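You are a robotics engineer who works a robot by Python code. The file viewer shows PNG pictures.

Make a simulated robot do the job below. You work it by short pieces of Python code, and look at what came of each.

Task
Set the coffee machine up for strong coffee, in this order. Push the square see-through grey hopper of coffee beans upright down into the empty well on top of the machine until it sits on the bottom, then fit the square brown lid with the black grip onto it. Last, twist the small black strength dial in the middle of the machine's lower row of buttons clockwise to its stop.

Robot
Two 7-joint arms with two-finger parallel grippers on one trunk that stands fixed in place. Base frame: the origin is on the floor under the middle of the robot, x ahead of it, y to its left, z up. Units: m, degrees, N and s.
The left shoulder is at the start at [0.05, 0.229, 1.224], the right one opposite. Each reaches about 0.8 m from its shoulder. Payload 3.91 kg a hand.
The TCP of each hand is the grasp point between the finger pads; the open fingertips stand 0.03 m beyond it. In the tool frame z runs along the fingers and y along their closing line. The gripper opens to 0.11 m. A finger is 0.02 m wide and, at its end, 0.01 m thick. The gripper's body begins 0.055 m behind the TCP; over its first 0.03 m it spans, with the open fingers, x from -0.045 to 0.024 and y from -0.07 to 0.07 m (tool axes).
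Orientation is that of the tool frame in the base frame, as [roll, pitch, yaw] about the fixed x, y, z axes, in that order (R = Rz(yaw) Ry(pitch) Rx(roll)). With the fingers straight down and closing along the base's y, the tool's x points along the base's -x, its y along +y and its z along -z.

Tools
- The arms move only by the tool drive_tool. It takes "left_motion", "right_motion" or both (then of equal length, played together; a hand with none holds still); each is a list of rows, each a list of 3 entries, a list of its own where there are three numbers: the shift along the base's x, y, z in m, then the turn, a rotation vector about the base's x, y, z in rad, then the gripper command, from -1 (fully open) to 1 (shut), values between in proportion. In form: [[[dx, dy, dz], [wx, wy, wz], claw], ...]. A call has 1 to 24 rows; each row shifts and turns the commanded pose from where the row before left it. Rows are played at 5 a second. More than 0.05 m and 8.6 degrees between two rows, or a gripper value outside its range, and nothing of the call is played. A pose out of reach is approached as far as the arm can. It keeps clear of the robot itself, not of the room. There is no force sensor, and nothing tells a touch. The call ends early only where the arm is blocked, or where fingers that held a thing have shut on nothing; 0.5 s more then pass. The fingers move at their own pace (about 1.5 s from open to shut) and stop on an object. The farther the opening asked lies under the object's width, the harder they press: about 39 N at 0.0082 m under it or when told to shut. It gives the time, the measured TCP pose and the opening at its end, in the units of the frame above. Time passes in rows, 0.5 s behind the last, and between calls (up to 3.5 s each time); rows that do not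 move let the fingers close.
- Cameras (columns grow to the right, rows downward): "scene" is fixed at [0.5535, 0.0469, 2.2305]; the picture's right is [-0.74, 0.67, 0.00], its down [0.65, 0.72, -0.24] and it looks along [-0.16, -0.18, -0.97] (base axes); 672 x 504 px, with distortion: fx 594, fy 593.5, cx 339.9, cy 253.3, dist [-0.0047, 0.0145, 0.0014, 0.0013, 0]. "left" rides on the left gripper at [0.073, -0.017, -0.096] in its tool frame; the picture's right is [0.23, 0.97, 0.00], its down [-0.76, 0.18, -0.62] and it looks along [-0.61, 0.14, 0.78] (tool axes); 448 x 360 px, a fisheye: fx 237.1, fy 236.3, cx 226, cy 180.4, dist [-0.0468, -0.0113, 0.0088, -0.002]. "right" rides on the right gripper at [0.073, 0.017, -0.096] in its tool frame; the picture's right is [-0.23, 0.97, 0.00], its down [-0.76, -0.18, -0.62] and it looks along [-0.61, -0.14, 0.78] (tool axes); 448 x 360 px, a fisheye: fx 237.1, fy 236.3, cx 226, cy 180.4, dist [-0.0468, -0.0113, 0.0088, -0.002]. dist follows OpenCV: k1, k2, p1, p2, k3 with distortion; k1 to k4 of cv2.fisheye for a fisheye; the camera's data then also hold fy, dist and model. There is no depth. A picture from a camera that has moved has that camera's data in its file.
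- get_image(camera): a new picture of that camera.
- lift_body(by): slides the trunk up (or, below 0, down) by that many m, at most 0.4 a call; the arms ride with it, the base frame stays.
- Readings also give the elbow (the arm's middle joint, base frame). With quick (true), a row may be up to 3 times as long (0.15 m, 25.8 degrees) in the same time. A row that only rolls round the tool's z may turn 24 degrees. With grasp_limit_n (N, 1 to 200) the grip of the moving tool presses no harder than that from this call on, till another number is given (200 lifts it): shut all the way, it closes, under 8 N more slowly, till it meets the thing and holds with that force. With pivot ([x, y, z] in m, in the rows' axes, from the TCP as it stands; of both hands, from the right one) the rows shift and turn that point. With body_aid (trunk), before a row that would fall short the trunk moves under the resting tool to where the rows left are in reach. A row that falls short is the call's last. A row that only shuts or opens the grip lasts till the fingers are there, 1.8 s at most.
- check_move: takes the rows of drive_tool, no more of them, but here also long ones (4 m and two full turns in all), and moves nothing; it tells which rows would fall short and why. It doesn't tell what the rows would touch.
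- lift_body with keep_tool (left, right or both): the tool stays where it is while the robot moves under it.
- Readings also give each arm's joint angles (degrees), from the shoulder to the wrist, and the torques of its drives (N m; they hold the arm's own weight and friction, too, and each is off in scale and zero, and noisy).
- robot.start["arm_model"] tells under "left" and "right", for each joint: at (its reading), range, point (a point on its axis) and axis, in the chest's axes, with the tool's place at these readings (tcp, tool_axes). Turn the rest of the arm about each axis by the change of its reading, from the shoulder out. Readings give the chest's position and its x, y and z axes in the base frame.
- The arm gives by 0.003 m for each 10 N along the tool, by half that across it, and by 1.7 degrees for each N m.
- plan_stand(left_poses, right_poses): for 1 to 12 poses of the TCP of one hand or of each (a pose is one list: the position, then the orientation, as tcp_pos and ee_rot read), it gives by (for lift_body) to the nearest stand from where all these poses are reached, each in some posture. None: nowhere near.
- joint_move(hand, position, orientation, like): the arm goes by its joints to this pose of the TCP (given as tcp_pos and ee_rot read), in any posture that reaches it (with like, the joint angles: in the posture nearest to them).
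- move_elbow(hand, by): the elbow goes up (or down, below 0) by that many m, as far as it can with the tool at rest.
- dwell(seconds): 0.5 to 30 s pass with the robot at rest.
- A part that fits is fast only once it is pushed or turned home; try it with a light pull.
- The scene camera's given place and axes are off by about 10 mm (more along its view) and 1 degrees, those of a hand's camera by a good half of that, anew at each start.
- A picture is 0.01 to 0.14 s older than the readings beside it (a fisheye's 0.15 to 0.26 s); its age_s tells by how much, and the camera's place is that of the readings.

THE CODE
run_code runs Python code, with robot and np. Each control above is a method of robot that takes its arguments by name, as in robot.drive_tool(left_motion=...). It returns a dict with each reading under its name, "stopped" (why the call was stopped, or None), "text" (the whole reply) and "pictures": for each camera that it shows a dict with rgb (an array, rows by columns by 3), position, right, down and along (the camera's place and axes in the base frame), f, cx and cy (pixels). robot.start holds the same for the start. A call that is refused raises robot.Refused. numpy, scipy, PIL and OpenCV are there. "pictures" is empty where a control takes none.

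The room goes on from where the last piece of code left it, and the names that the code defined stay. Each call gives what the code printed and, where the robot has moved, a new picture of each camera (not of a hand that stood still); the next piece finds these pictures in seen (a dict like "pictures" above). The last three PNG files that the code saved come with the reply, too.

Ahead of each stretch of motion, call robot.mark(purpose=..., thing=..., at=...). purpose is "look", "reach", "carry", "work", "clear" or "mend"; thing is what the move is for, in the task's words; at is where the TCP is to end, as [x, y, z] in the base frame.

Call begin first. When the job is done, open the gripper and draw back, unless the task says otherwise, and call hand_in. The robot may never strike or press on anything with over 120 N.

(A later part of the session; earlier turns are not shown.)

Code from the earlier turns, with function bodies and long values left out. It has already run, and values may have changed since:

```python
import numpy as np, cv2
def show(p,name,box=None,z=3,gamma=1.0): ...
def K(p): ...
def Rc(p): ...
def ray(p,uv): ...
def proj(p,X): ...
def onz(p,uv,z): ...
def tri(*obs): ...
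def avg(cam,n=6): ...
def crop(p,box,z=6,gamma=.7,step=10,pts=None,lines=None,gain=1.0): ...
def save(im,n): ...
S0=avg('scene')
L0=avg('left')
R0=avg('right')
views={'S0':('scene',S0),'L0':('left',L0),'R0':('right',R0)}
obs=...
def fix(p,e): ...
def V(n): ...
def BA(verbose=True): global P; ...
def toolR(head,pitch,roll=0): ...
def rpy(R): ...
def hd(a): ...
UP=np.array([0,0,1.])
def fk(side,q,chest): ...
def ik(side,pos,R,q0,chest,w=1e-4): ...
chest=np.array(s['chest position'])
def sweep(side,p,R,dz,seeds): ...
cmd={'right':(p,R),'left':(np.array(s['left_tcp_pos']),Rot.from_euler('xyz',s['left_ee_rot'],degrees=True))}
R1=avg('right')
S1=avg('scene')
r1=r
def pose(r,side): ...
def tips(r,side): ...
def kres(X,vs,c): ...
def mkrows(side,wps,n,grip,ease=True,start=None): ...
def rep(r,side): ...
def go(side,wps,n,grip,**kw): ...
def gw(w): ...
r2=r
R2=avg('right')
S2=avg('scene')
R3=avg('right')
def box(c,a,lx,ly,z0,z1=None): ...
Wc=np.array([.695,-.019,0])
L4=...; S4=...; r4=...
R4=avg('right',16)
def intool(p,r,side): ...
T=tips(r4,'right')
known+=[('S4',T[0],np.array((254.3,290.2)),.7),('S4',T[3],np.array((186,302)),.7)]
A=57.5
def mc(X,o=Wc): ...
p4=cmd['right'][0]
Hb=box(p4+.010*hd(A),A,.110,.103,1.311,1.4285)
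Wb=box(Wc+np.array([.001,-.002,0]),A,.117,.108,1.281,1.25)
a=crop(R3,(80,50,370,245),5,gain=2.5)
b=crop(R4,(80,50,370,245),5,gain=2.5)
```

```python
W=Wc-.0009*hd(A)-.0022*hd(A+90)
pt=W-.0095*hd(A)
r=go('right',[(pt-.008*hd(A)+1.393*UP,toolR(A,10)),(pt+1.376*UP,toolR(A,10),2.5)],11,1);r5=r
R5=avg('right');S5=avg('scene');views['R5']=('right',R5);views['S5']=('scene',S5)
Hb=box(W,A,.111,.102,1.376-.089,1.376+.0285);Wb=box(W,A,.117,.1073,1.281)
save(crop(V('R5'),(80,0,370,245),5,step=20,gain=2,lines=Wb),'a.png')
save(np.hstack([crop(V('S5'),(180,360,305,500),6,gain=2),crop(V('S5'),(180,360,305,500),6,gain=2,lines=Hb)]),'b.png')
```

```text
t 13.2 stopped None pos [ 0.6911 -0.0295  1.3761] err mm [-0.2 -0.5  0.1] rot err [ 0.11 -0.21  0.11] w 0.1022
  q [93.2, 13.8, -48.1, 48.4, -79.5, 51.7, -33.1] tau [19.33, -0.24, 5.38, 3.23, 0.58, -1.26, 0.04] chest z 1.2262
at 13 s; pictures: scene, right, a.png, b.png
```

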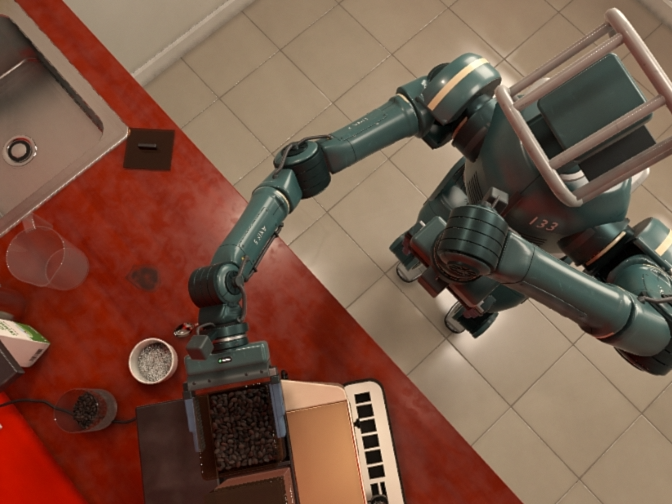

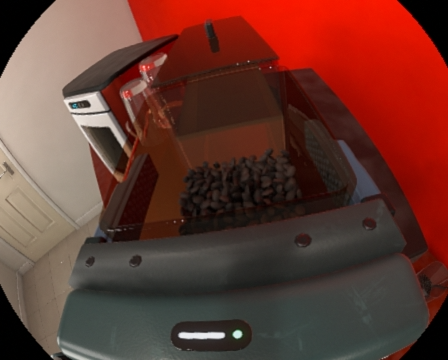

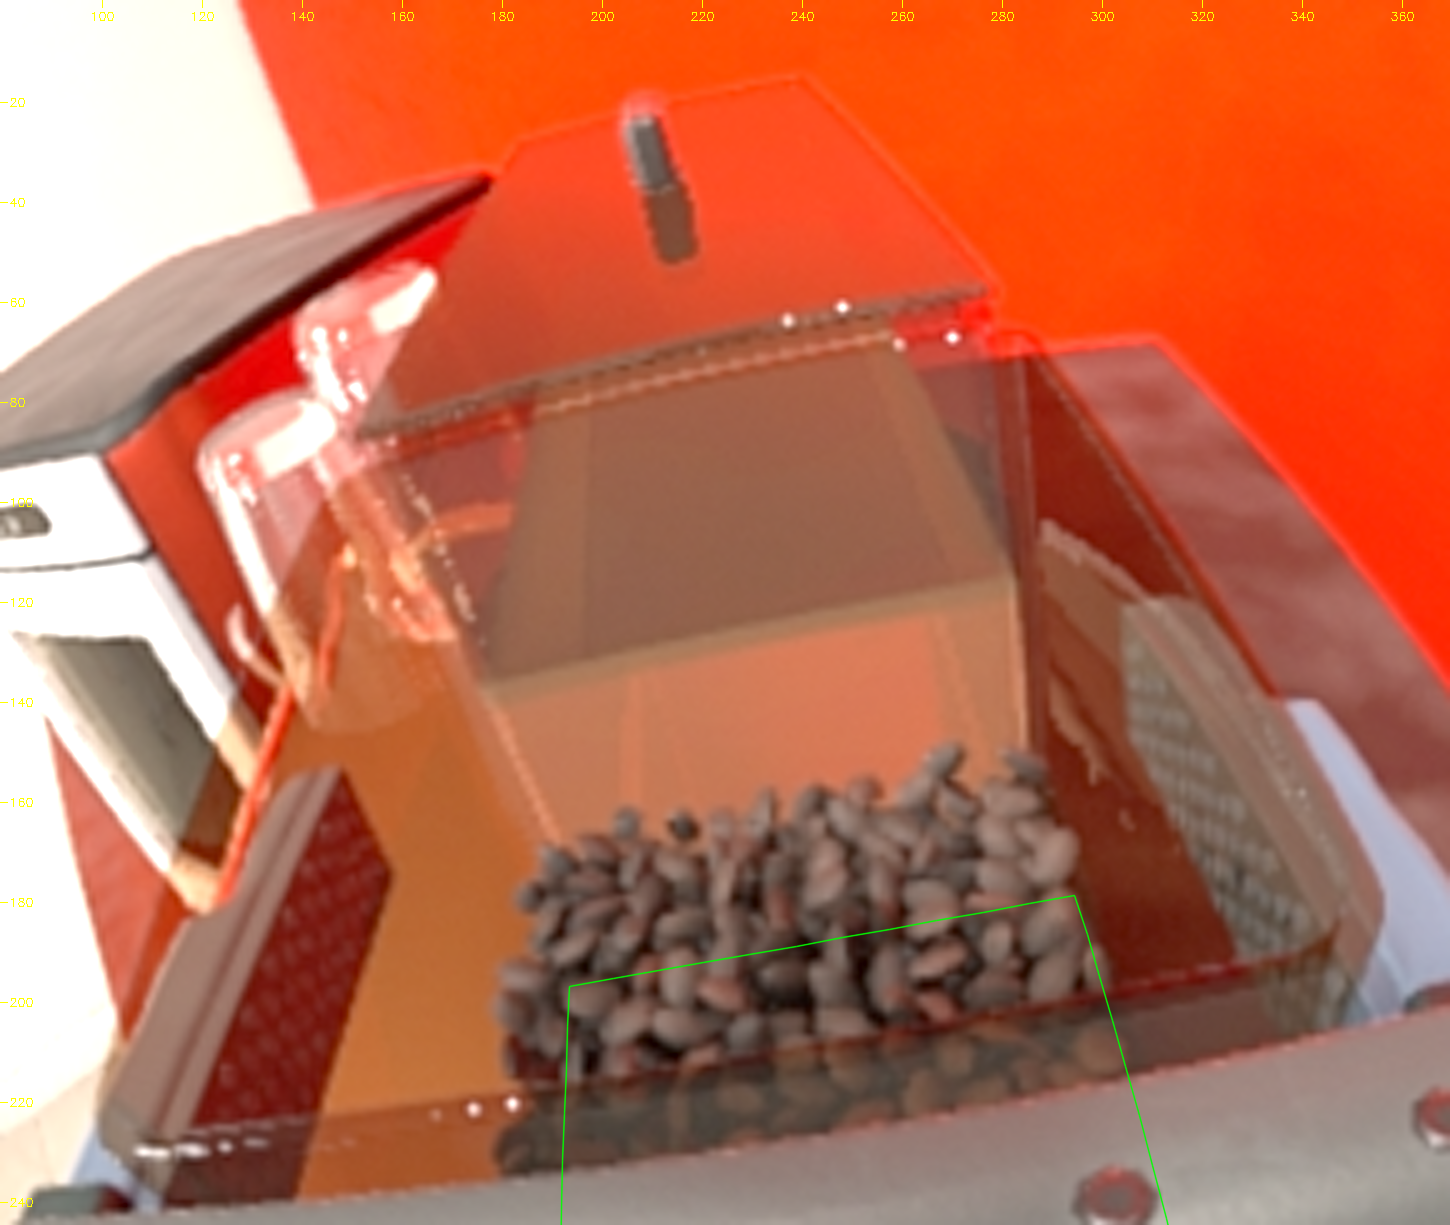

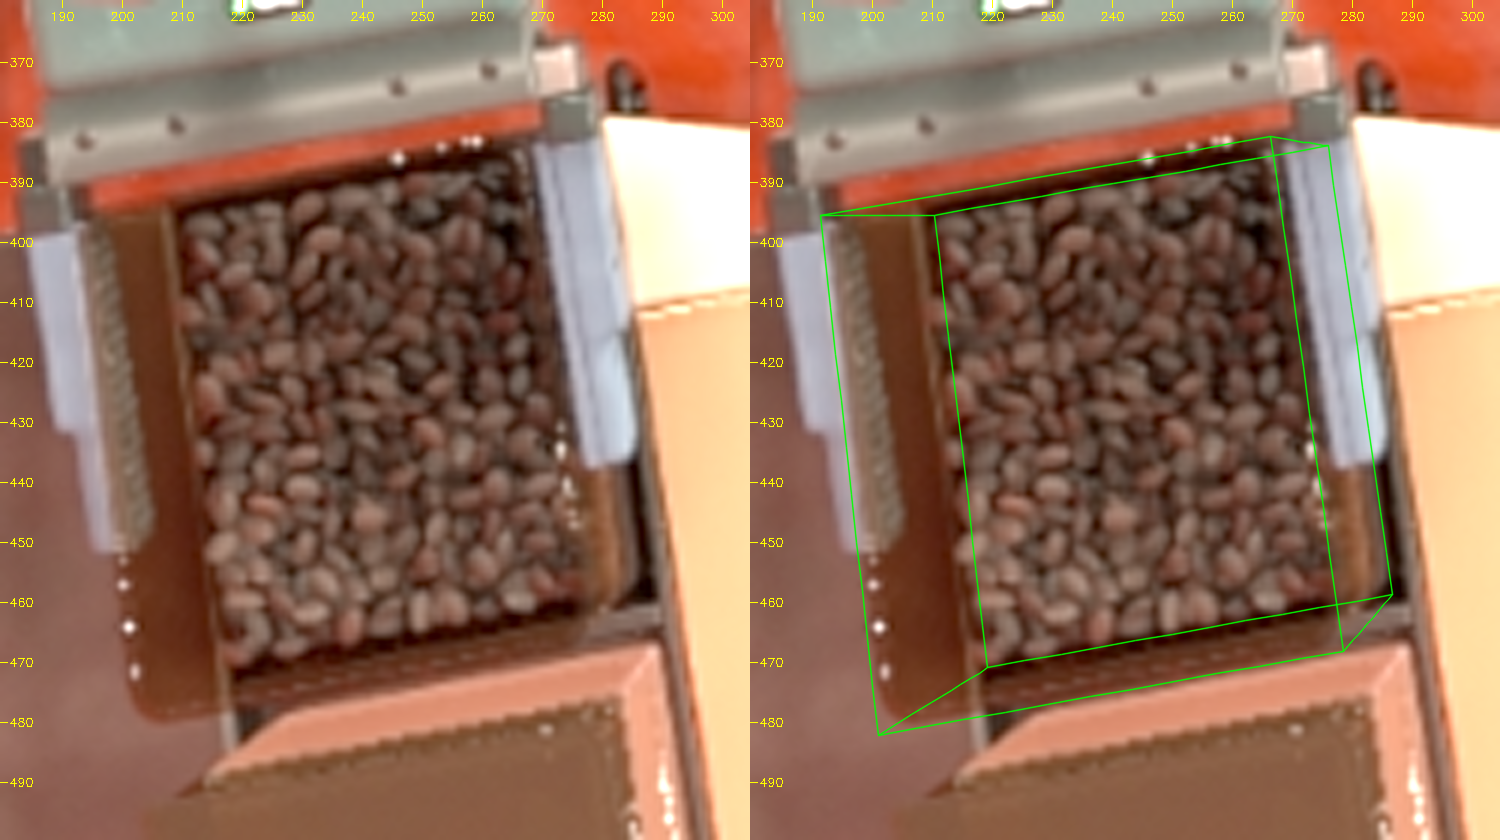

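```python
views['tS5']=('scene',intool(S5,r5,'right'))
for k,uv in zip(['sc1','sc2','sc3','sc4'],[(261.1,371.4),(245.9,374.3),(208.9,380.6),(193.6,383.2)]): obs[k]['tS5']=uv
obs['ol_nl']={'R4':(186.5,45),'R5':(149.5,86),'S5':(282.5,475.7)}
obs['ol_nr']={'R4':(249.3,31),'R5':(279.3,56.7),'S5':(203.5,490)}
obs['ol_fr']={'R4':(234.5,12.3),'R5':(240.5,14)}
obs['ol_fl']={'R4':(195,21),'R5':(183,28)}
obs['m_far']={'R4':(286.5,47.5),'R5':(311.5,66.5)}
obs['plate']['R5']=(123,181.5)
BA(False)
for k in['ol_nl','ol_nr','ol_fr','ol_fl','m_far','m_back','plate','w_nl','w_nr','w_fl','w_fr']: print(k,mc(P[k],W),{v:np.round(proj(V(v),P[k])-uv,1).tolist() for v,uv in obs[k].items()})
for k in['sc1','sc4']: print(k,P[k],{v:np.round(proj(V(v),P[k])-uv,1).tolist() for v,uv in obs[k].items()})
print('S inner',mc(onz(V('S4'),[(209.3,394),(278.3,381.3),(288.8,459.8),(218.8,473.3)],P['w_fl'][2]),W))
```

```text
ol_nl [[  68.    49.8 1407.9]] {'R4': [-0.5, -0.5], 'R5': [-0.4, 0.7], 'S5': [-3.5, 0.8]}
ol_nr [[  67.5  -49.8 1408. ]] {'R4': [-0.0, -0.4], 'R5': [-0.1, 0.2], 'S5': [-0.1, 0.0]}
ol_fr [[ 308.1  -47.4 1411.7]] {'R4': [-0.0, 0.1], 'R5': [0.0, -0.0]}
ol_fl [[ 337.8   54.8 1406.3]] {'R4': [0.2, 0.5], 'R5': [-0.2, -0.3]}
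m_far [[ 325.8 -167.6 1283.8]] {'R4': [-0.1, 0.1], 'R5': [0.1, -0.1]}
m_back [[ -57.7 -169.7 1279.3]] {'R4': [1.1, -0.2], 'S4': [0.9, 0.2]}
plate [[ -10.3  152.7 1279.5]] {'S0': [-0.4, 1.1], 'L0': [1.1, -0.1], 'R0': [-0.4, 0.0], 'R4': [2.9, -0.5], 'R5': [-15.2, 79.4]}
w_nl [[ -61.1   56.2 1280. ]] {'R4': [-0.2, 0.1], 'S4': [-0.3, 0.1]}
w_nr [[ -60.1  -57.1 1280.9]] {'R4': [-0.4, 0.1], 'S4': [-0.5, 0.1]}
w_fl [[  61.2   54.  1279.6]] {'R4': [0.7, -0.3], 'S4': [0.6, -0.2]}
w_fr [[  61.8  -54.5 1280. ]] {'R4': [0.9, -0.3], 'S4': [0.7, -0.1]}
sc1 [ 0.0217 -0.0462 -0.0642] {'tR': [-0.0, 0.1], 'tL': [0.0, -0.1], 'tS1': [0.1, 0.2], 'tS4': [0.0, -0.1], 'tS5': [-0.1, -0.1]}
sc4 [ 0.0219  0.0457 -0.0645] {'tR': [0.0, -0.3], 'tL': [0.0, 0.4], 'tS1': [0.2, 0.5], 'tS4': [0.1, -0.0], 'tS5': [0.3, -0.0]}
S inner [[ -56.7  -55.1 1279.6]
 [ -57.3   54.1 1279.6]
 [  60.9   52.3 1279.6]
 [  61.9  -55.3 1279.6]]
at 13 s; pictures: none, as the robot has not moved
```

```python
obs['plate'].pop('R5');obs['ol_nl'].pop('S5');obs.pop('ol_fl')
BA(False)
for k in['ol_nl','ol_nr','ol_fr','m_far','m_back','plate','w_nl','w_nr','w_fl','w_fr']: print(k,mc(P[k],W),{v:np.round(proj(V(v),P[k])-uv,1).tolist() for v,uv in obs[k].items()})
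print('S inner',mc(onz(V('S4'),[(209.3,394),(278.3,381.3),(288.8,459.8),(218.8,473.3)],P['w_fl'][2]),W))
print('rim S5',mc(onz(V('S5'),[(199.5,457),(201.5,472),(274,432),(276.5,448),(210,480),(270,469.5),(246,385.3),(259,382.5)],1.4045),W))
print('rim R5',mc(onz(V('R5'),[(220,76),(260,68.5),(132,125),(110,184),(310,104),(335,140),(180,226),(300,205)],1.4045),W))
print('bottom S5',mc(onz(V('S5'),[(283,441),(285,454)],1.287),W))
```

```text
ol_nl [[  70.4   50.2 1406.9]] {'R4': [-0.4, -0.4], 'R5': [0.2, 0.2]}
ol_nr [[  66.8  -49.4 1408. ]] {'R4': [-0.2, -0.4], 'R5': [-0.2, 0.3], 'S5': [-0.5, 0.0]}
ol_fr [[ 309.4  -47.5 1411.5]] {'R4': [-0.0, 0.1], 'R5': [0.0, -0.1]}
m_far [[ 325.8 -167.6 1283.9]] {'R4': [-0.1, 0.1], 'R5': [0.1, -0.1]}
m_back [[ -58.  -168.8 1279.6]] {'R4': [0.8, -0.1], 'S4': [0.7, 0.1]}
plate [[ -13.6  154.4 1282.4]] {'S0': [0.2, -0.6], 'L0': [0.3, 0.0], 'R0': [0.2, 0.1], 'R4': [0.7, -0.1]}
w_nl [[ -61.6   56.2 1280.4]] {'R4': [-0.4, 0.2], 'S4': [-0.5, 0.3]}
w_nr [[ -60.5  -56.7 1281.3]] {'R4': [-0.6, 0.2], 'S4': [-0.7, 0.1]}
w_fl [[  60.2   54.3 1280. ]] {'R4': [0.4, -0.2], 'S4': [0.3, -0.1]}
w_fr [[  61.   -53.7 1280.5]] {'R4': [0.6, -0.2], 'S4': [0.5, -0.1]}
S inner [[ -57.2  -54.2 1280. ]
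 [ -57.9   54.6 1280. ]
 [  59.9   53.1 1280. ]
 [  61.1  -54.2 1280. ]]
rim S5 [[  25.7  -50.  1404.5]
 [  44.7  -49.6 1404.5]
 [  11.1   51.7 1404.5]
 [  31.8   52.  1404.5]
 [  56.4  -39.7 1404.5]
 [  56.9   39.6 1404.5]
 [ -55.4   23.1 1404.5]
 [ -56.1   41.  1404.5]]
rim R5 [[  57.9   -4.8 1404.5]
 [  57.8  -33.  1404.5]
 [  20.5   51.8 1404.5]
 [ -27.5   51.2 1404.5]
 [   2.   -49.3 1404.5]
 [ -27.3  -50.7 1404.5]
 [ -55.2   12.5 1404.5]
 [ -54.8  -27.8 1404.5]]
bottom S5 [[  31.1   49.2 1287. ]
 [  50.1   49.4 1287. ]]
at 13 s; pictures: none, as the robot has not moved
```

```python
robot.mark(purpose='work',thing='hopper of coffee beans',at=(pt+1.334*UP).tolist())
pt=pt+.0005*hd(A)-.0003*hd(A+90)
r=go('right',[(pt+1.364*UP,toolR(A,10))],3,1)
if abs(r['right_tcp_pos'][2]-1.364)<.0015:
    r=go('right',[(pt+1.348*UP,toolR(A,10))],4,1)
```

```text
t 14.1 stopped None pos [ 0.6918 -0.0281  1.3644] err mm [0.  0.6 0.4] rot err [ 0.04 -0.13  0.01] w 0.1022
  q [91.5, 14.6, -48.3, 50.4, -79.8, 50.7, -32.8] tau [19.13, 0.42, 6.16, 3.61, 0.73, -1.35, -0.05] chest z 1.2262
t 15.3 stopped None pos [ 0.6944 -0.0284  1.3484] err mm [2.6 0.3 0.4] rot err [ 0.04 -0.13  0.11] w 0.1022
  q [89.6, 15.2, -48.5, 52.0, -79.9, 49.6, -33.2] tau [19.73, -0.32, 6.19, 3.28, 0.65, -1.26, 0.02] chest z 1.2262
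at 15 s; pictures: scene, right
```

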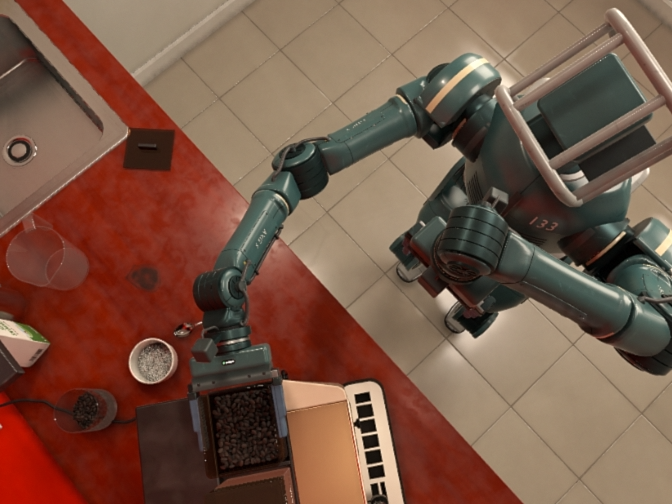

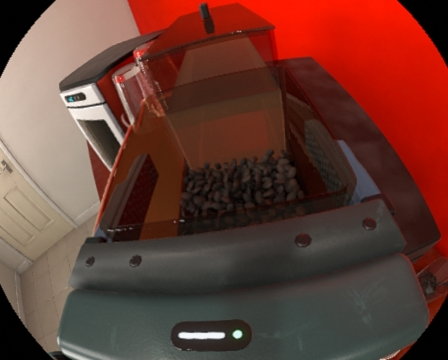

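```python
def jac(side,q):
    ch=chest;p,R,_=fk(side,np.array(q),ch);J=np.zeros((6,7))
    for i in range(7):
        d=np.array(q,float);d[i]+=.01;p2,R2_,_=fk(side,d,ch);J[:,i]=np.r_[p2-p,(R2_*R.inv()).as_rotvec()]/np.radians(.01)
    return J
def force(r,ref,side):
    J=jac(side,r[side+'_joint angles']);d=np.array(r[side+'_joint torques'])-np.array(ref[side+'_joint torques'])
    w=1/np.array([.6,.6,.4,.4,.15,.15,.1])
    M=np.vstack([J.T*w[:,None],np.c_[np.zeros((3,3)),np.eye(3)/.5]])
    return np.round(np.linalg.lstsq(M,np.r_[-d*w,0,0,0],rcond=None)[0],2)
ref=r
r=go('right',[(pt+1.334*UP,toolR(A,10))],5,1);print(force(r,ref,'right'))
```

```text
t 16.5 stopped None pos [ 0.6928 -0.03    1.335 ] err mm [ 1.  -1.3  1. ] rot err [ 0.04 -0.13  0.11] w 0.1022
  q [87.6, 16.1, -48.6, 53.9, -80.0, 48.6, -33.5] tau [18.94, -0.01, 6.3, 3.73, 0.7, -1.36, -0.01] chest z 1.2262
[ 2.01  0.57  1.32 -0.31  0.28  0.18]
at 17 s; pictures: scene, right
```

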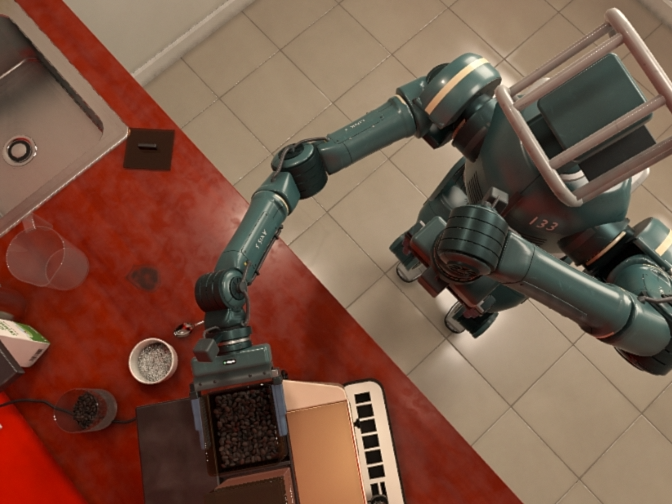

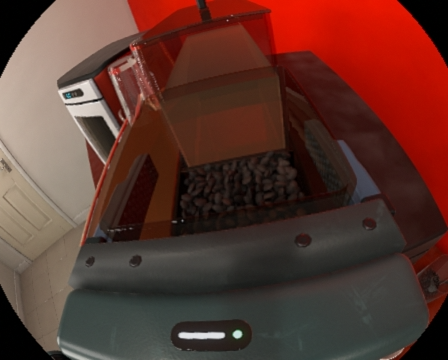

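```python
z=1.334
for i in range(4):
    z-=.005
    r=go('right',[(pt+z*UP,toolR(A,10))],2,1);F=force(r,ref,'right');print(z,F)
    if F[2]>10 or r['stopped']: break
r6=r
R6=avg('right');S6=avg('scene')
a=crop(R5,(80,50,370,245),5,gain=2.5);b=crop(R6,(80,50,370,245),5,gain=2.5)
save(np.dstack([a[...,1],b[...,1],b[...,1]]),'c.png');save(b,'a.png')
```

```text
t 17.1 stopped None pos [ 0.6921 -0.0291  1.335 ] err mm [ 0.3 -0.4  6. ] rot err [ 0.11 -0.21  0.01] w 0.1022
  q [87.5, 16.1, -48.6, 53.9, -80.0, 48.5, -33.5] tau [14.4, 0.26, 3.75, 3.16, 0.32, -0.14, -0.03] chest z 1.2254
1.3290000000000002 [ 5.1   1.39  8.94 -0.45  0.42  0.3 ]
t 17.8 stopped None pos [ 0.6919 -0.0292  1.335 ] err mm [ 0.1 -0.5 11. ] rot err [ 0.11 -0.21  0.21] w 0.1022
  q [87.5, 16.1, -48.6, 53.9, -79.9, 48.5, -33.6] tau [9.45, 0.6, 1.0, 2.27, -0.15, 1.08, -0.07] chest z 1.2254
1.3240000000000003 [ 7.22  2.13 17.07 -0.59  0.57  0.37]
at 18 s; pictures: scene, c.png, a.png
```

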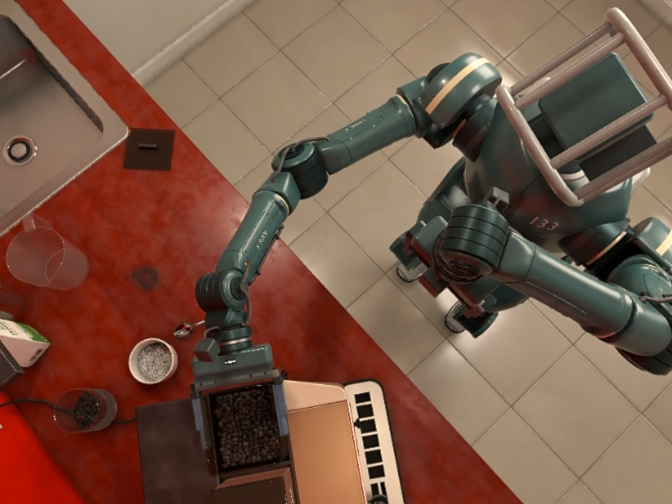

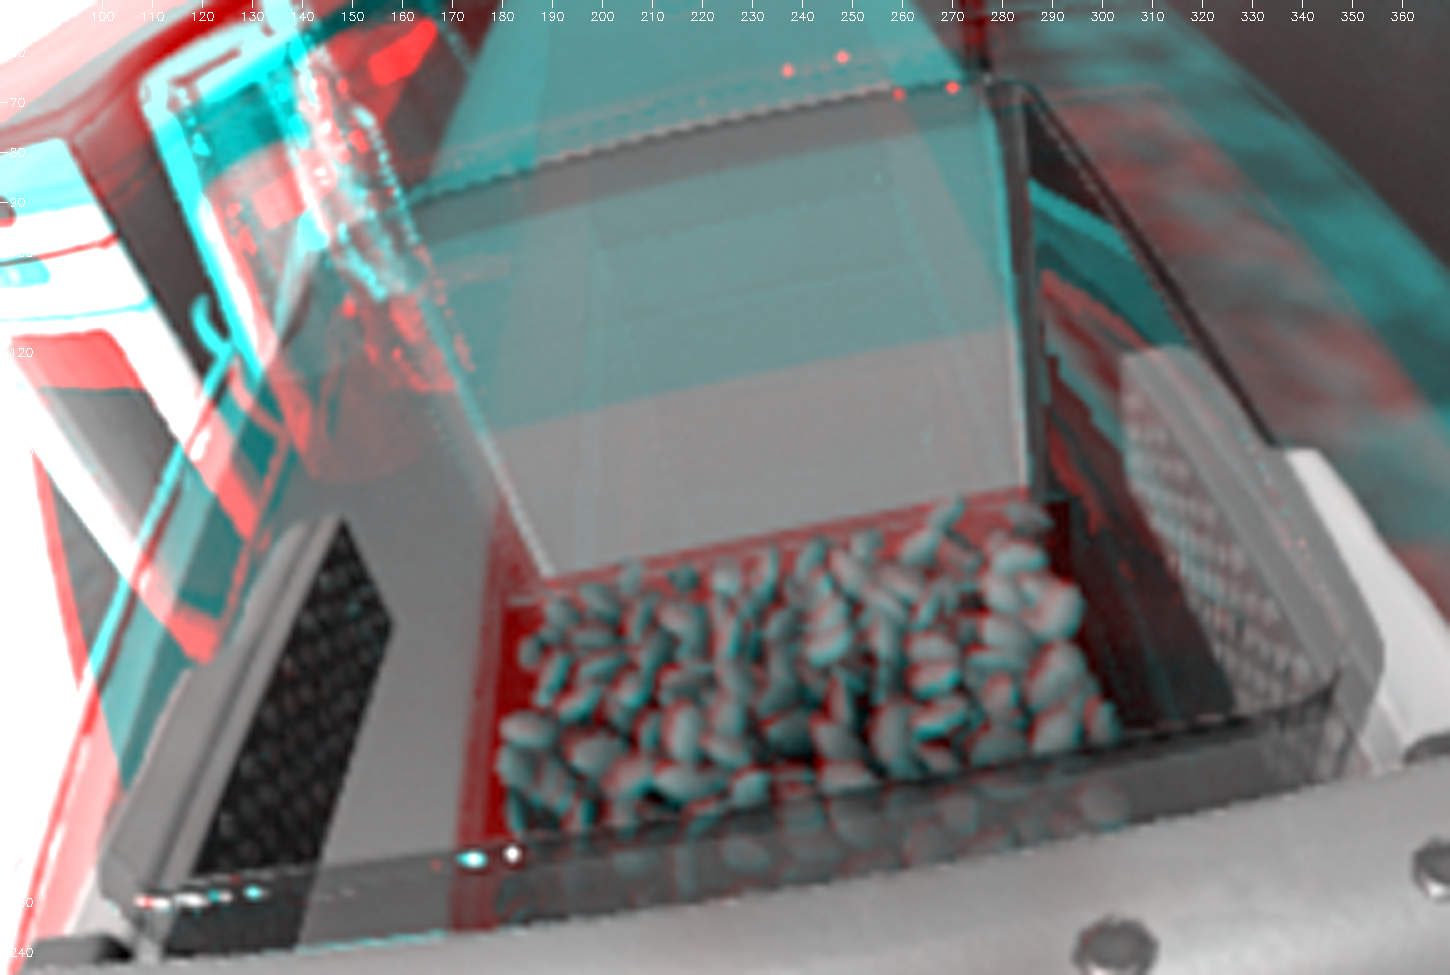

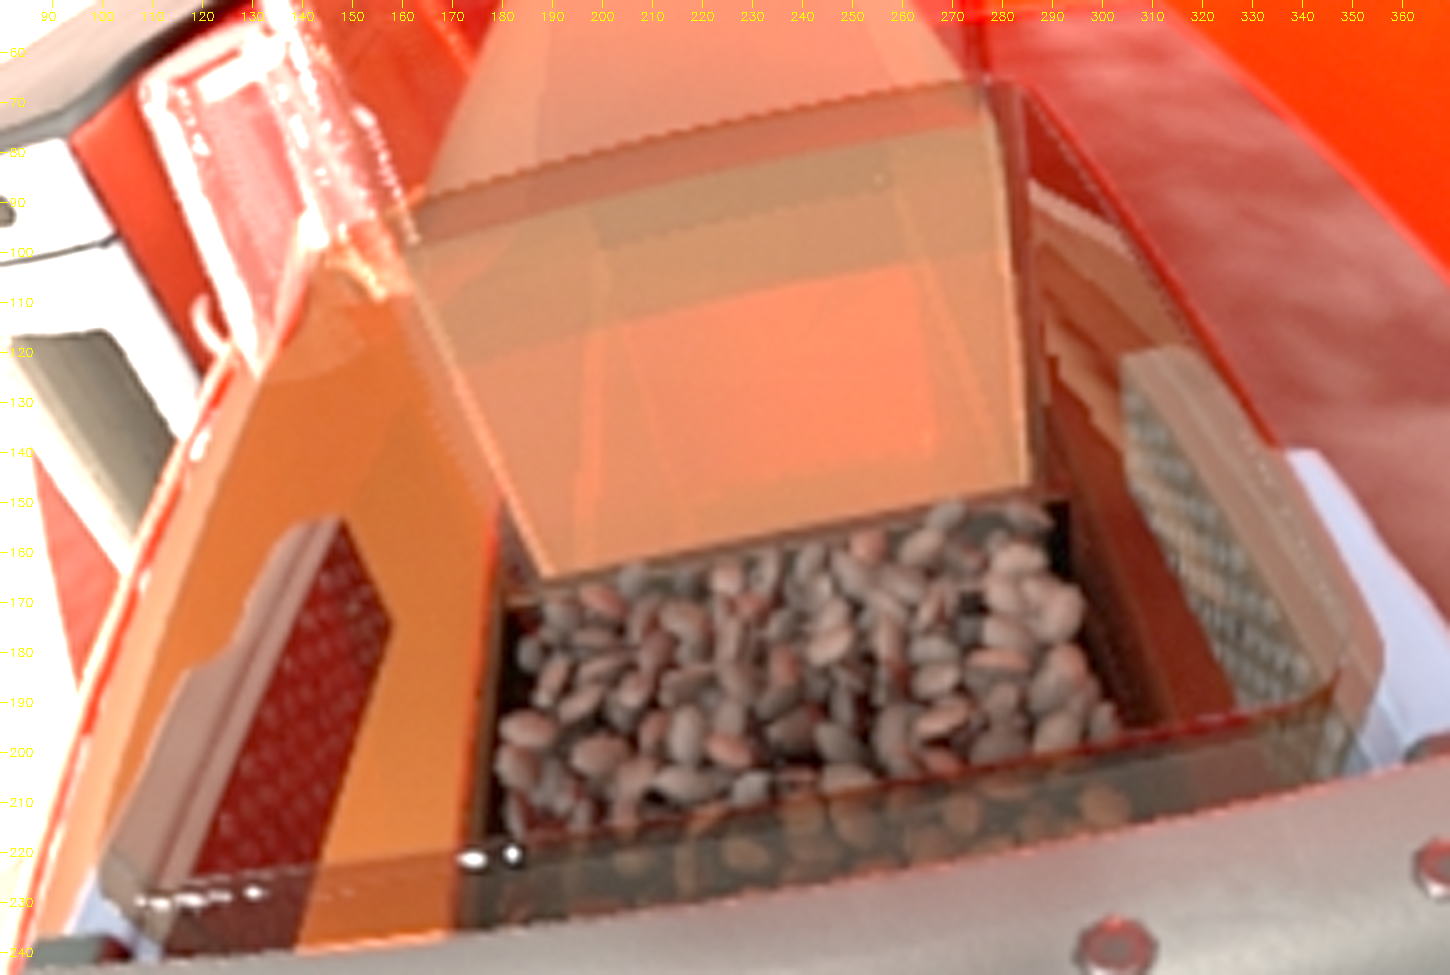

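```python
r=go('right',[(pt+1.313*UP,toolR(A,10))],3,1);print(force(r,ref,'right'))
R7=avg('right',3)
r=go('right',[(pt+1.339*UP,toolR(A,10))],4,1);print(force(r,ref,'right'))
R8=avg('right',3)
a=crop(R6,(80,50,370,245),5,gain=2.5);b=crop(R7,(80,50,370,245),5,gain=2.5);c=crop(R8,(80,50,370,245),5,gain=2.5)
save(np.dstack([a[...,1],b[...,1],b[...,1]]),'b.png');save(np.dstack([a[...,1],c[...,1],c[...,1]]),'c.png')
```

```text
t 18.7 stopped None pos [ 0.6882 -0.0295  1.3334] err mm [-3.6 -0.8 20.4] rot err [-0.01 -0.2   0.12] w 0.1022
  q [87.2, 16.6, -48.7, 54.9, -79.9, 48.3, -33.2] tau [-1.18, -1.16, -6.06, 0.65, -0.91, 3.94, -0.04] chest z 1.2257
[ 9.   -0.75 34.4  -0.74  0.61  0.35]
t 20.4 stopped None pos [ 0.6931 -0.0287  1.3395] err mm [ 1.3 -0.   0.5] rot err [-0.06 -0.1   0.11] w 0.1022
  q [88.2, 16.0, -48.7, 53.6, -79.9, 48.9, -33.3] tau [18.73, -0.21, 6.38, 3.58, 0.7, -1.37, -0.03] chest z 1.2241
[ 1.25  0.36  1.41 -0.33  0.29  0.08]
at 20 s; pictures: scene, right, b.png, c.png
```

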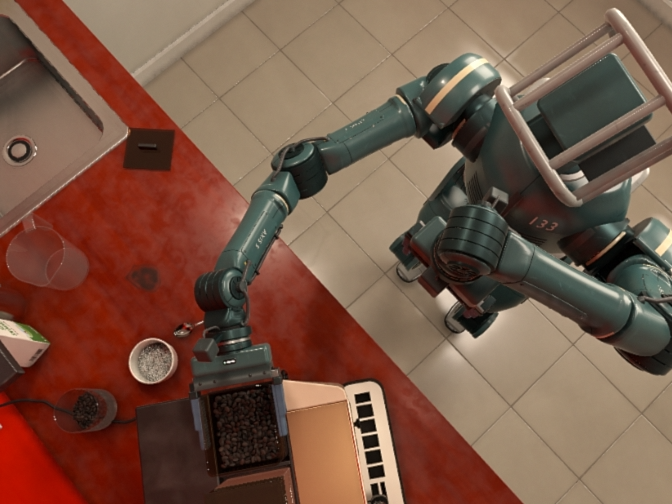

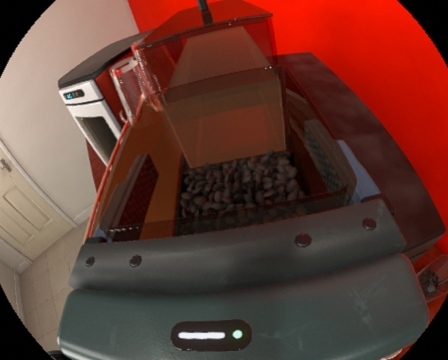

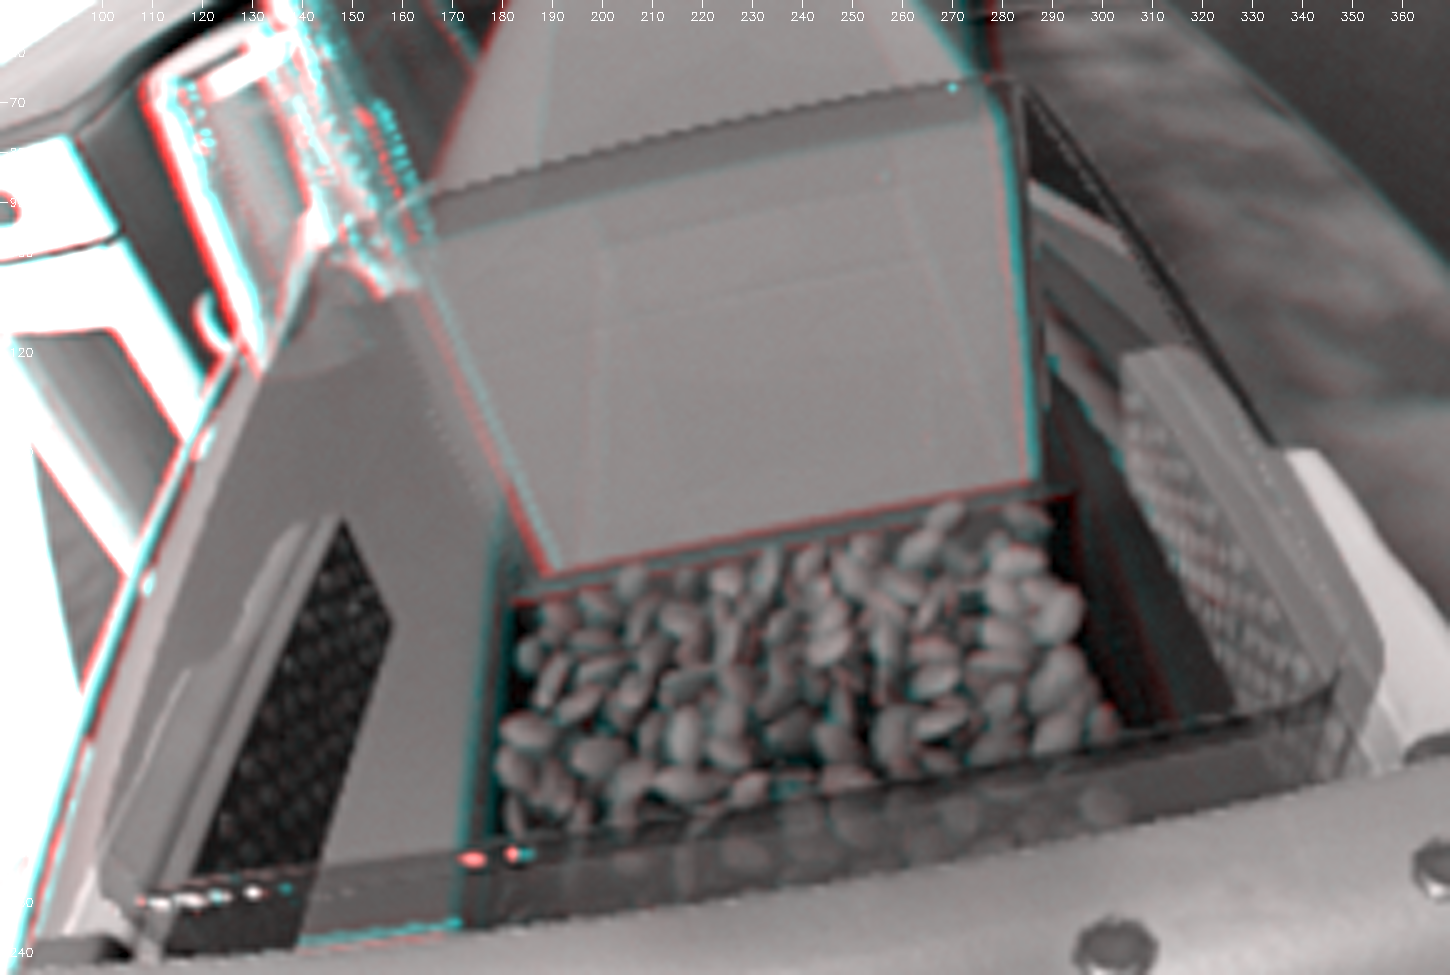

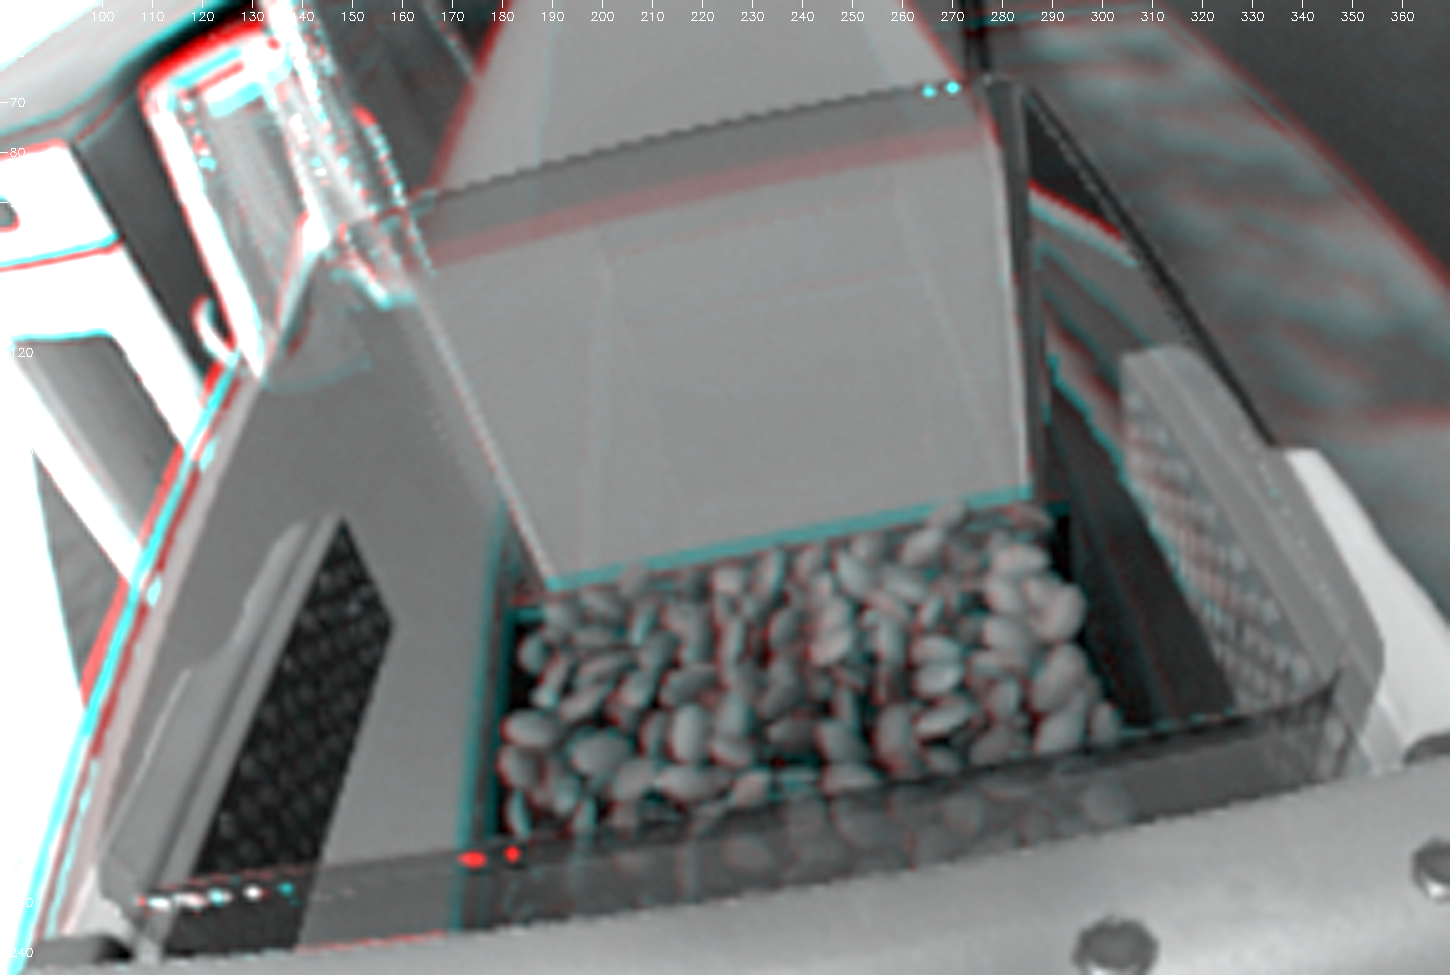

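```python
r=go('right',[(pt+1.323*UP,toolR(A,10))],4,1);print(force(r,ref,'right'))
robot.mark(purpose='clear',thing='hopper of coffee beans',at=(pt-.13*hd(A)+1.37*UP).tolist())
rows=mkrows('right',[(pt+1.3335*UP,toolR(A,10))],2,1)+[[[0,0,0],[0,0,0],1],[[0,0,0],[0,0,0],-1]]
r=robot.drive_tool(right_motion=rows);cmd['right']=(pt+1.3335*UP,toolR(A,10));rep(r,'right');r9=r
R9=avg('right');S9=avg('scene');views['R9']=('right',R9);views['S9']=('scene',S9)
a=crop(R6,(80,50,370,245),5,gain=2.5);b=crop(R9,(80,50,370,245),5,gain=2.5)
save(np.dstack([a[...,1],b[...,1],b[...,1]]),'b.png')
save(np.hstack([crop(S0,(125,130,170,165),14,gain=2),crop(R0,(100,135,135,170),14,gain=2.5),crop(L0,(8,72,36,107),14,gain=2)]),'a.png')
C=np.array([P['lid_'+k] for k in 'abcd']);E=np.roll(C,-1,0)-C
print(C,C.mean(0),np.linalg.norm(E,axis=1),np.degrees(np.arctan2(E[:,1],E[:,0])))
```

```text
t 21.3 stopped None pos [ 0.6914 -0.0296  1.3344] err mm [-0.4 -0.9 11.4] rot err [ 0.1  -0.22 -0.09] w 0.1022
  q [87.3, 16.4, -48.8, 54.6, -79.9, 48.3, -33.3] tau [7.79, -0.33, -0.65, 1.27, -0.37, 1.67, -0.19] chest z 1.2246
[ 3.89  0.49 19.61 -0.37  0.45 -0.03]
t 23.0 stopped None pos [ 0.6913 -0.0292  1.3328] err mm [-0.5 -0.5 -0.7] rot err [-0.14 -0.04  0.11] w 0.1099
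  q [87.5, 16.3, -48.9, 54.4, -80.0, 48.4, -33.1] tau [16.85, 0.55, 4.91, 3.32, 0.39, -0.88, 0.03] chest z 1.2244
[[ 0.4406 -0.6855  0.9176]
 [ 0.5124 -0.6125  0.9164]
 [ 0.5919 -0.6913  0.9166]
 [ 0.5185 -0.7661  0.9167]] [ 0.5158 -0.6888  0.9168] [0.1024 0.1119 0.1048 0.112 ] [  45.4978  -44.7189 -134.4804  134.0271]
at 23 s; pictures: scene, right, b.png, a.png
```

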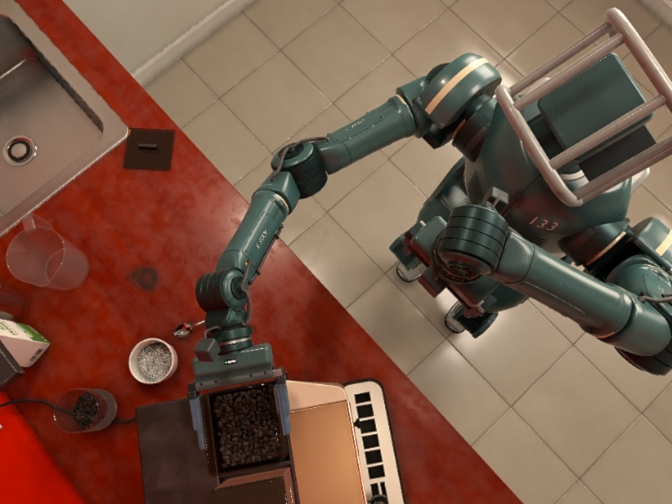

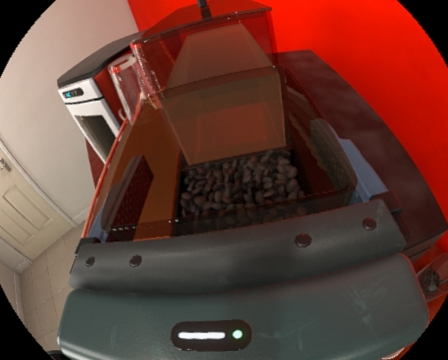

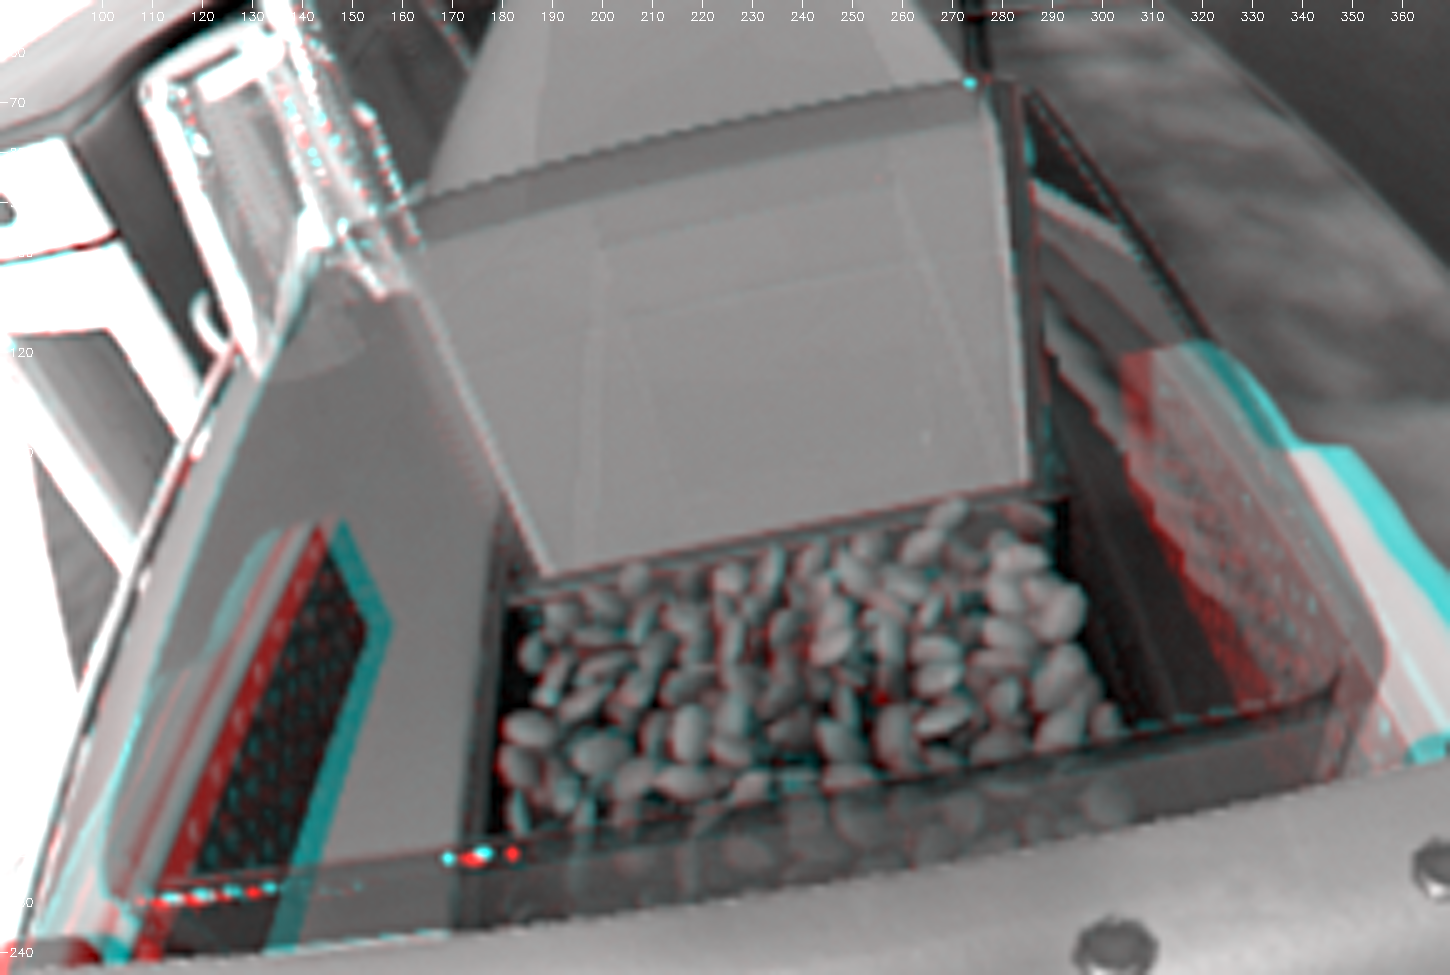

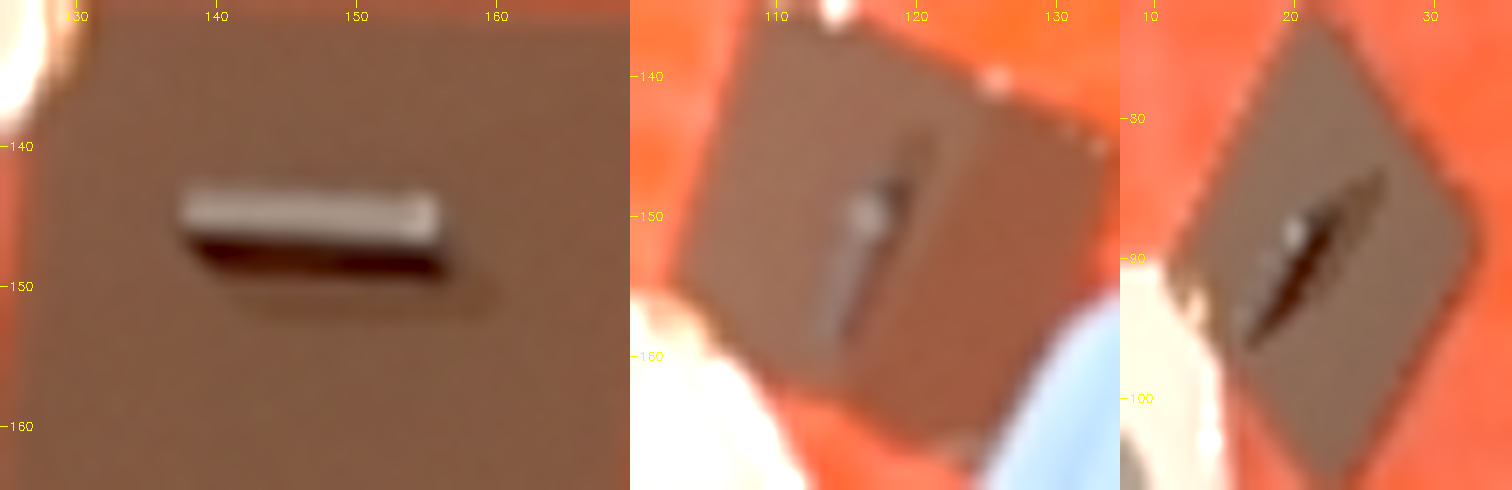

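```python
Lc=np.array([.5158,-.6888,0]);B=-45.
wps=[(pt-.10*hd(A)+1.338*UP,toolR(A,10),1.5),(Lc-.06*hd(B)+.985*UP,toolR(B,25))]
g=np.r_[-np.ones(8),np.linspace(-1,gw(.04),12),gw(.04)*np.ones(4)]
rows=mkrows('right',wps,24,g)
t=robot.check_move(right_motion=rows)['text'];print(t)
print(robot.check_move(right_motion=mkrows('right',wps+[(Lc-.015*hd(B)+.94*UP,toolR(B,25))],24,g))['text'])
if t.startswith('every'):
    robot.mark(purpose='reach',thing='brown lid with the black grip',at=(Lc-.015*hd(B)+.941*UP).tolist())
    r=go('right',wps,24,g);r10=r
    R10=avg('right');S10=avg('scene',10);L10=avg('left');views['R10']=('right',R10);views['S10']=('scene',S10)
    save(crop(R10,(100,70,360,245),5,gain=1.5),'a.png')
    save(crop(S10,(115,90,235,200),9,gain=1.5,pts=proj(V('S10'),tips(r10,'right'))),'b.png')
    save(crop(S10,(185,365,305,500),8,gain=2),'c.png')
```

```text
right hand would fall short: row 20, 21, 22, 23, 24 (row 20: joint 3, 5 at its end (1 is at the shoulder); short by 0.018 m and 2.0 degrees; another posture of the arm reaches the last pose; with body_aid the robot looks for a place from which the rows are in reach)
right hand would fall short: row 19, 20, 21, 22, 23, 24 (row 19: joint 3, 5 at its end (1 is at the shoulder); short by 0.046 m and 7.0 degrees; another posture of the arm reaches the last pose; with body_aid the robot looks for a place from which the rows are in reach)
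at 23 s; pictures: scene
```

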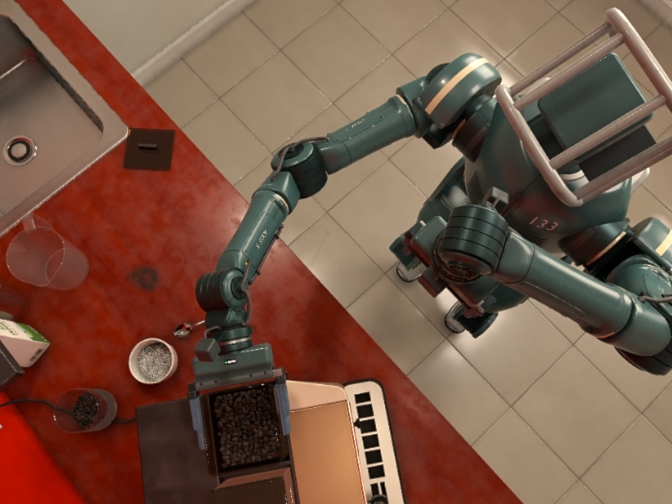

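```python
qn=np.array(r9['right_joint angles'])
pb=pt-.11*hd(A)+1.345*UP
qb,e,a=ik('right',pb,toolR(A,10),qn,chest);print(qb)
ppre=Lc-.06*hd(B)+.985*UP
for seed in ([22,72,-39,75,4,-38,-90],[10,55,-35,85,-20,-35,-55],[0,45,-30,85,-40,-35,-40]):
    ql,e,a=ik('right',ppre,toolR(B,25),np.array(seed,float),chest);print(np.round(ql),e,fk('right',ql,chest)[2][3])
ql,e,a=ik('right',ppre,toolR(B,25),np.array([10,55,-35,85,-20,-35,-55.]),chest)
for t in np.linspace(0,1,11):
    pp,rr,pts=fk('right',qb+(ql-qb)*t,chest);print(round(t,1),pp,rr.as_matrix()[:,2],rr.as_matrix()[:,1],pts[3],pts[5])
```

```text
[ 82.4367  34.2753 -45.1182  74.7032 -76.7956  52.7006 -26.5845]
[ 17.  84. -41.  92.   6. -46. -81.] 1.1394149702850375e-06 [ 0.0766 -0.5344  1.1868]
[ 12.  83. -36.  92.   6. -46. -82.] 1.1429860054694696e-06 [ 0.0751 -0.534   1.1833]
[  8.  83. -30.  92.   6. -47. -83.] 1.9429307207601055e-06 [ 0.0731 -0.5335  1.1784]
0.0 [ 0.6327 -0.1215  1.345 ] [ 0.5291  0.8306 -0.1736] [ 0.8434 -0.5373  0.    ] [ 0.3128 -0.3903  1.2049] [ 0.5322 -0.2793  1.3781]
0.1 [ 0.6459 -0.16    1.3204] [ 0.5827  0.812  -0.0343] [ 0.8087 -0.5835 -0.0741] [ 0.2938 -0.4125  1.1769] [ 0.5352 -0.3143  1.3269]
0.2 [ 0.6572 -0.2068  1.2927] [0.6671 0.741  0.0773] [ 0.7423 -0.6524 -0.1527] [ 0.2703 -0.4333  1.1539] [ 0.5305 -0.3476  1.2781]
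0.3 [ 0.6648 -0.2603  1.2606] [0.7683 0.6231 0.1464] [ 0.6389 -0.7328 -0.234 ] [ 0.2437 -0.4526  1.1367] [ 0.5188 -0.3788  1.2329]
0.4 [ 0.6666 -0.319   1.2235] [0.8688 0.4669 0.1649] [ 0.495  -0.8116 -0.3103] [ 0.215  -0.4702  1.1256] [ 0.5015 -0.4077  1.1922]
0.5 [ 0.6602 -0.3804  1.182 ] [0.95   0.2831 0.1318] [ 0.3121 -0.8754 -0.3692] [ 0.1857 -0.486   1.121 ] [ 0.4797 -0.4342  1.157 ]
0.6 [ 0.644  -0.4421  1.1377] [0.9951 0.0836 0.0532] [ 0.0979 -0.9128 -0.3965] [ 0.1571 -0.4999  1.1228] [ 0.4549 -0.4581  1.1276]
0.7 [ 0.6168 -0.5018  1.0929] [ 0.9911 -0.1195 -0.0587] [-0.1329 -0.916  -0.3786] [ 0.1307 -0.5117  1.1306] [ 0.4285 -0.4791  1.1041]
0.8 [ 0.5785 -0.557   1.0505] [ 0.9305 -0.3145 -0.1877] [-0.3597 -0.8812 -0.3066] [ 0.1075 -0.5214  1.1439] [ 0.4017 -0.4973  1.0862]
0.9 [ 0.53   -0.6058  1.0136] [ 0.8121 -0.4911 -0.3152] [-0.559  -0.8098 -0.1784] [ 0.0887 -0.5288  1.1618] [ 0.3757 -0.5125  1.0735]
1.0 [ 0.4734 -0.6464  0.985 ] [ 0.6409 -0.6409 -0.4226] [-0.7071 -0.7071 -0.    ] [ 0.0751 -0.534   1.1833] [ 0.3516 -0.5247  1.0653]
at 23 s; pictures: none, as the robot has not moved
```

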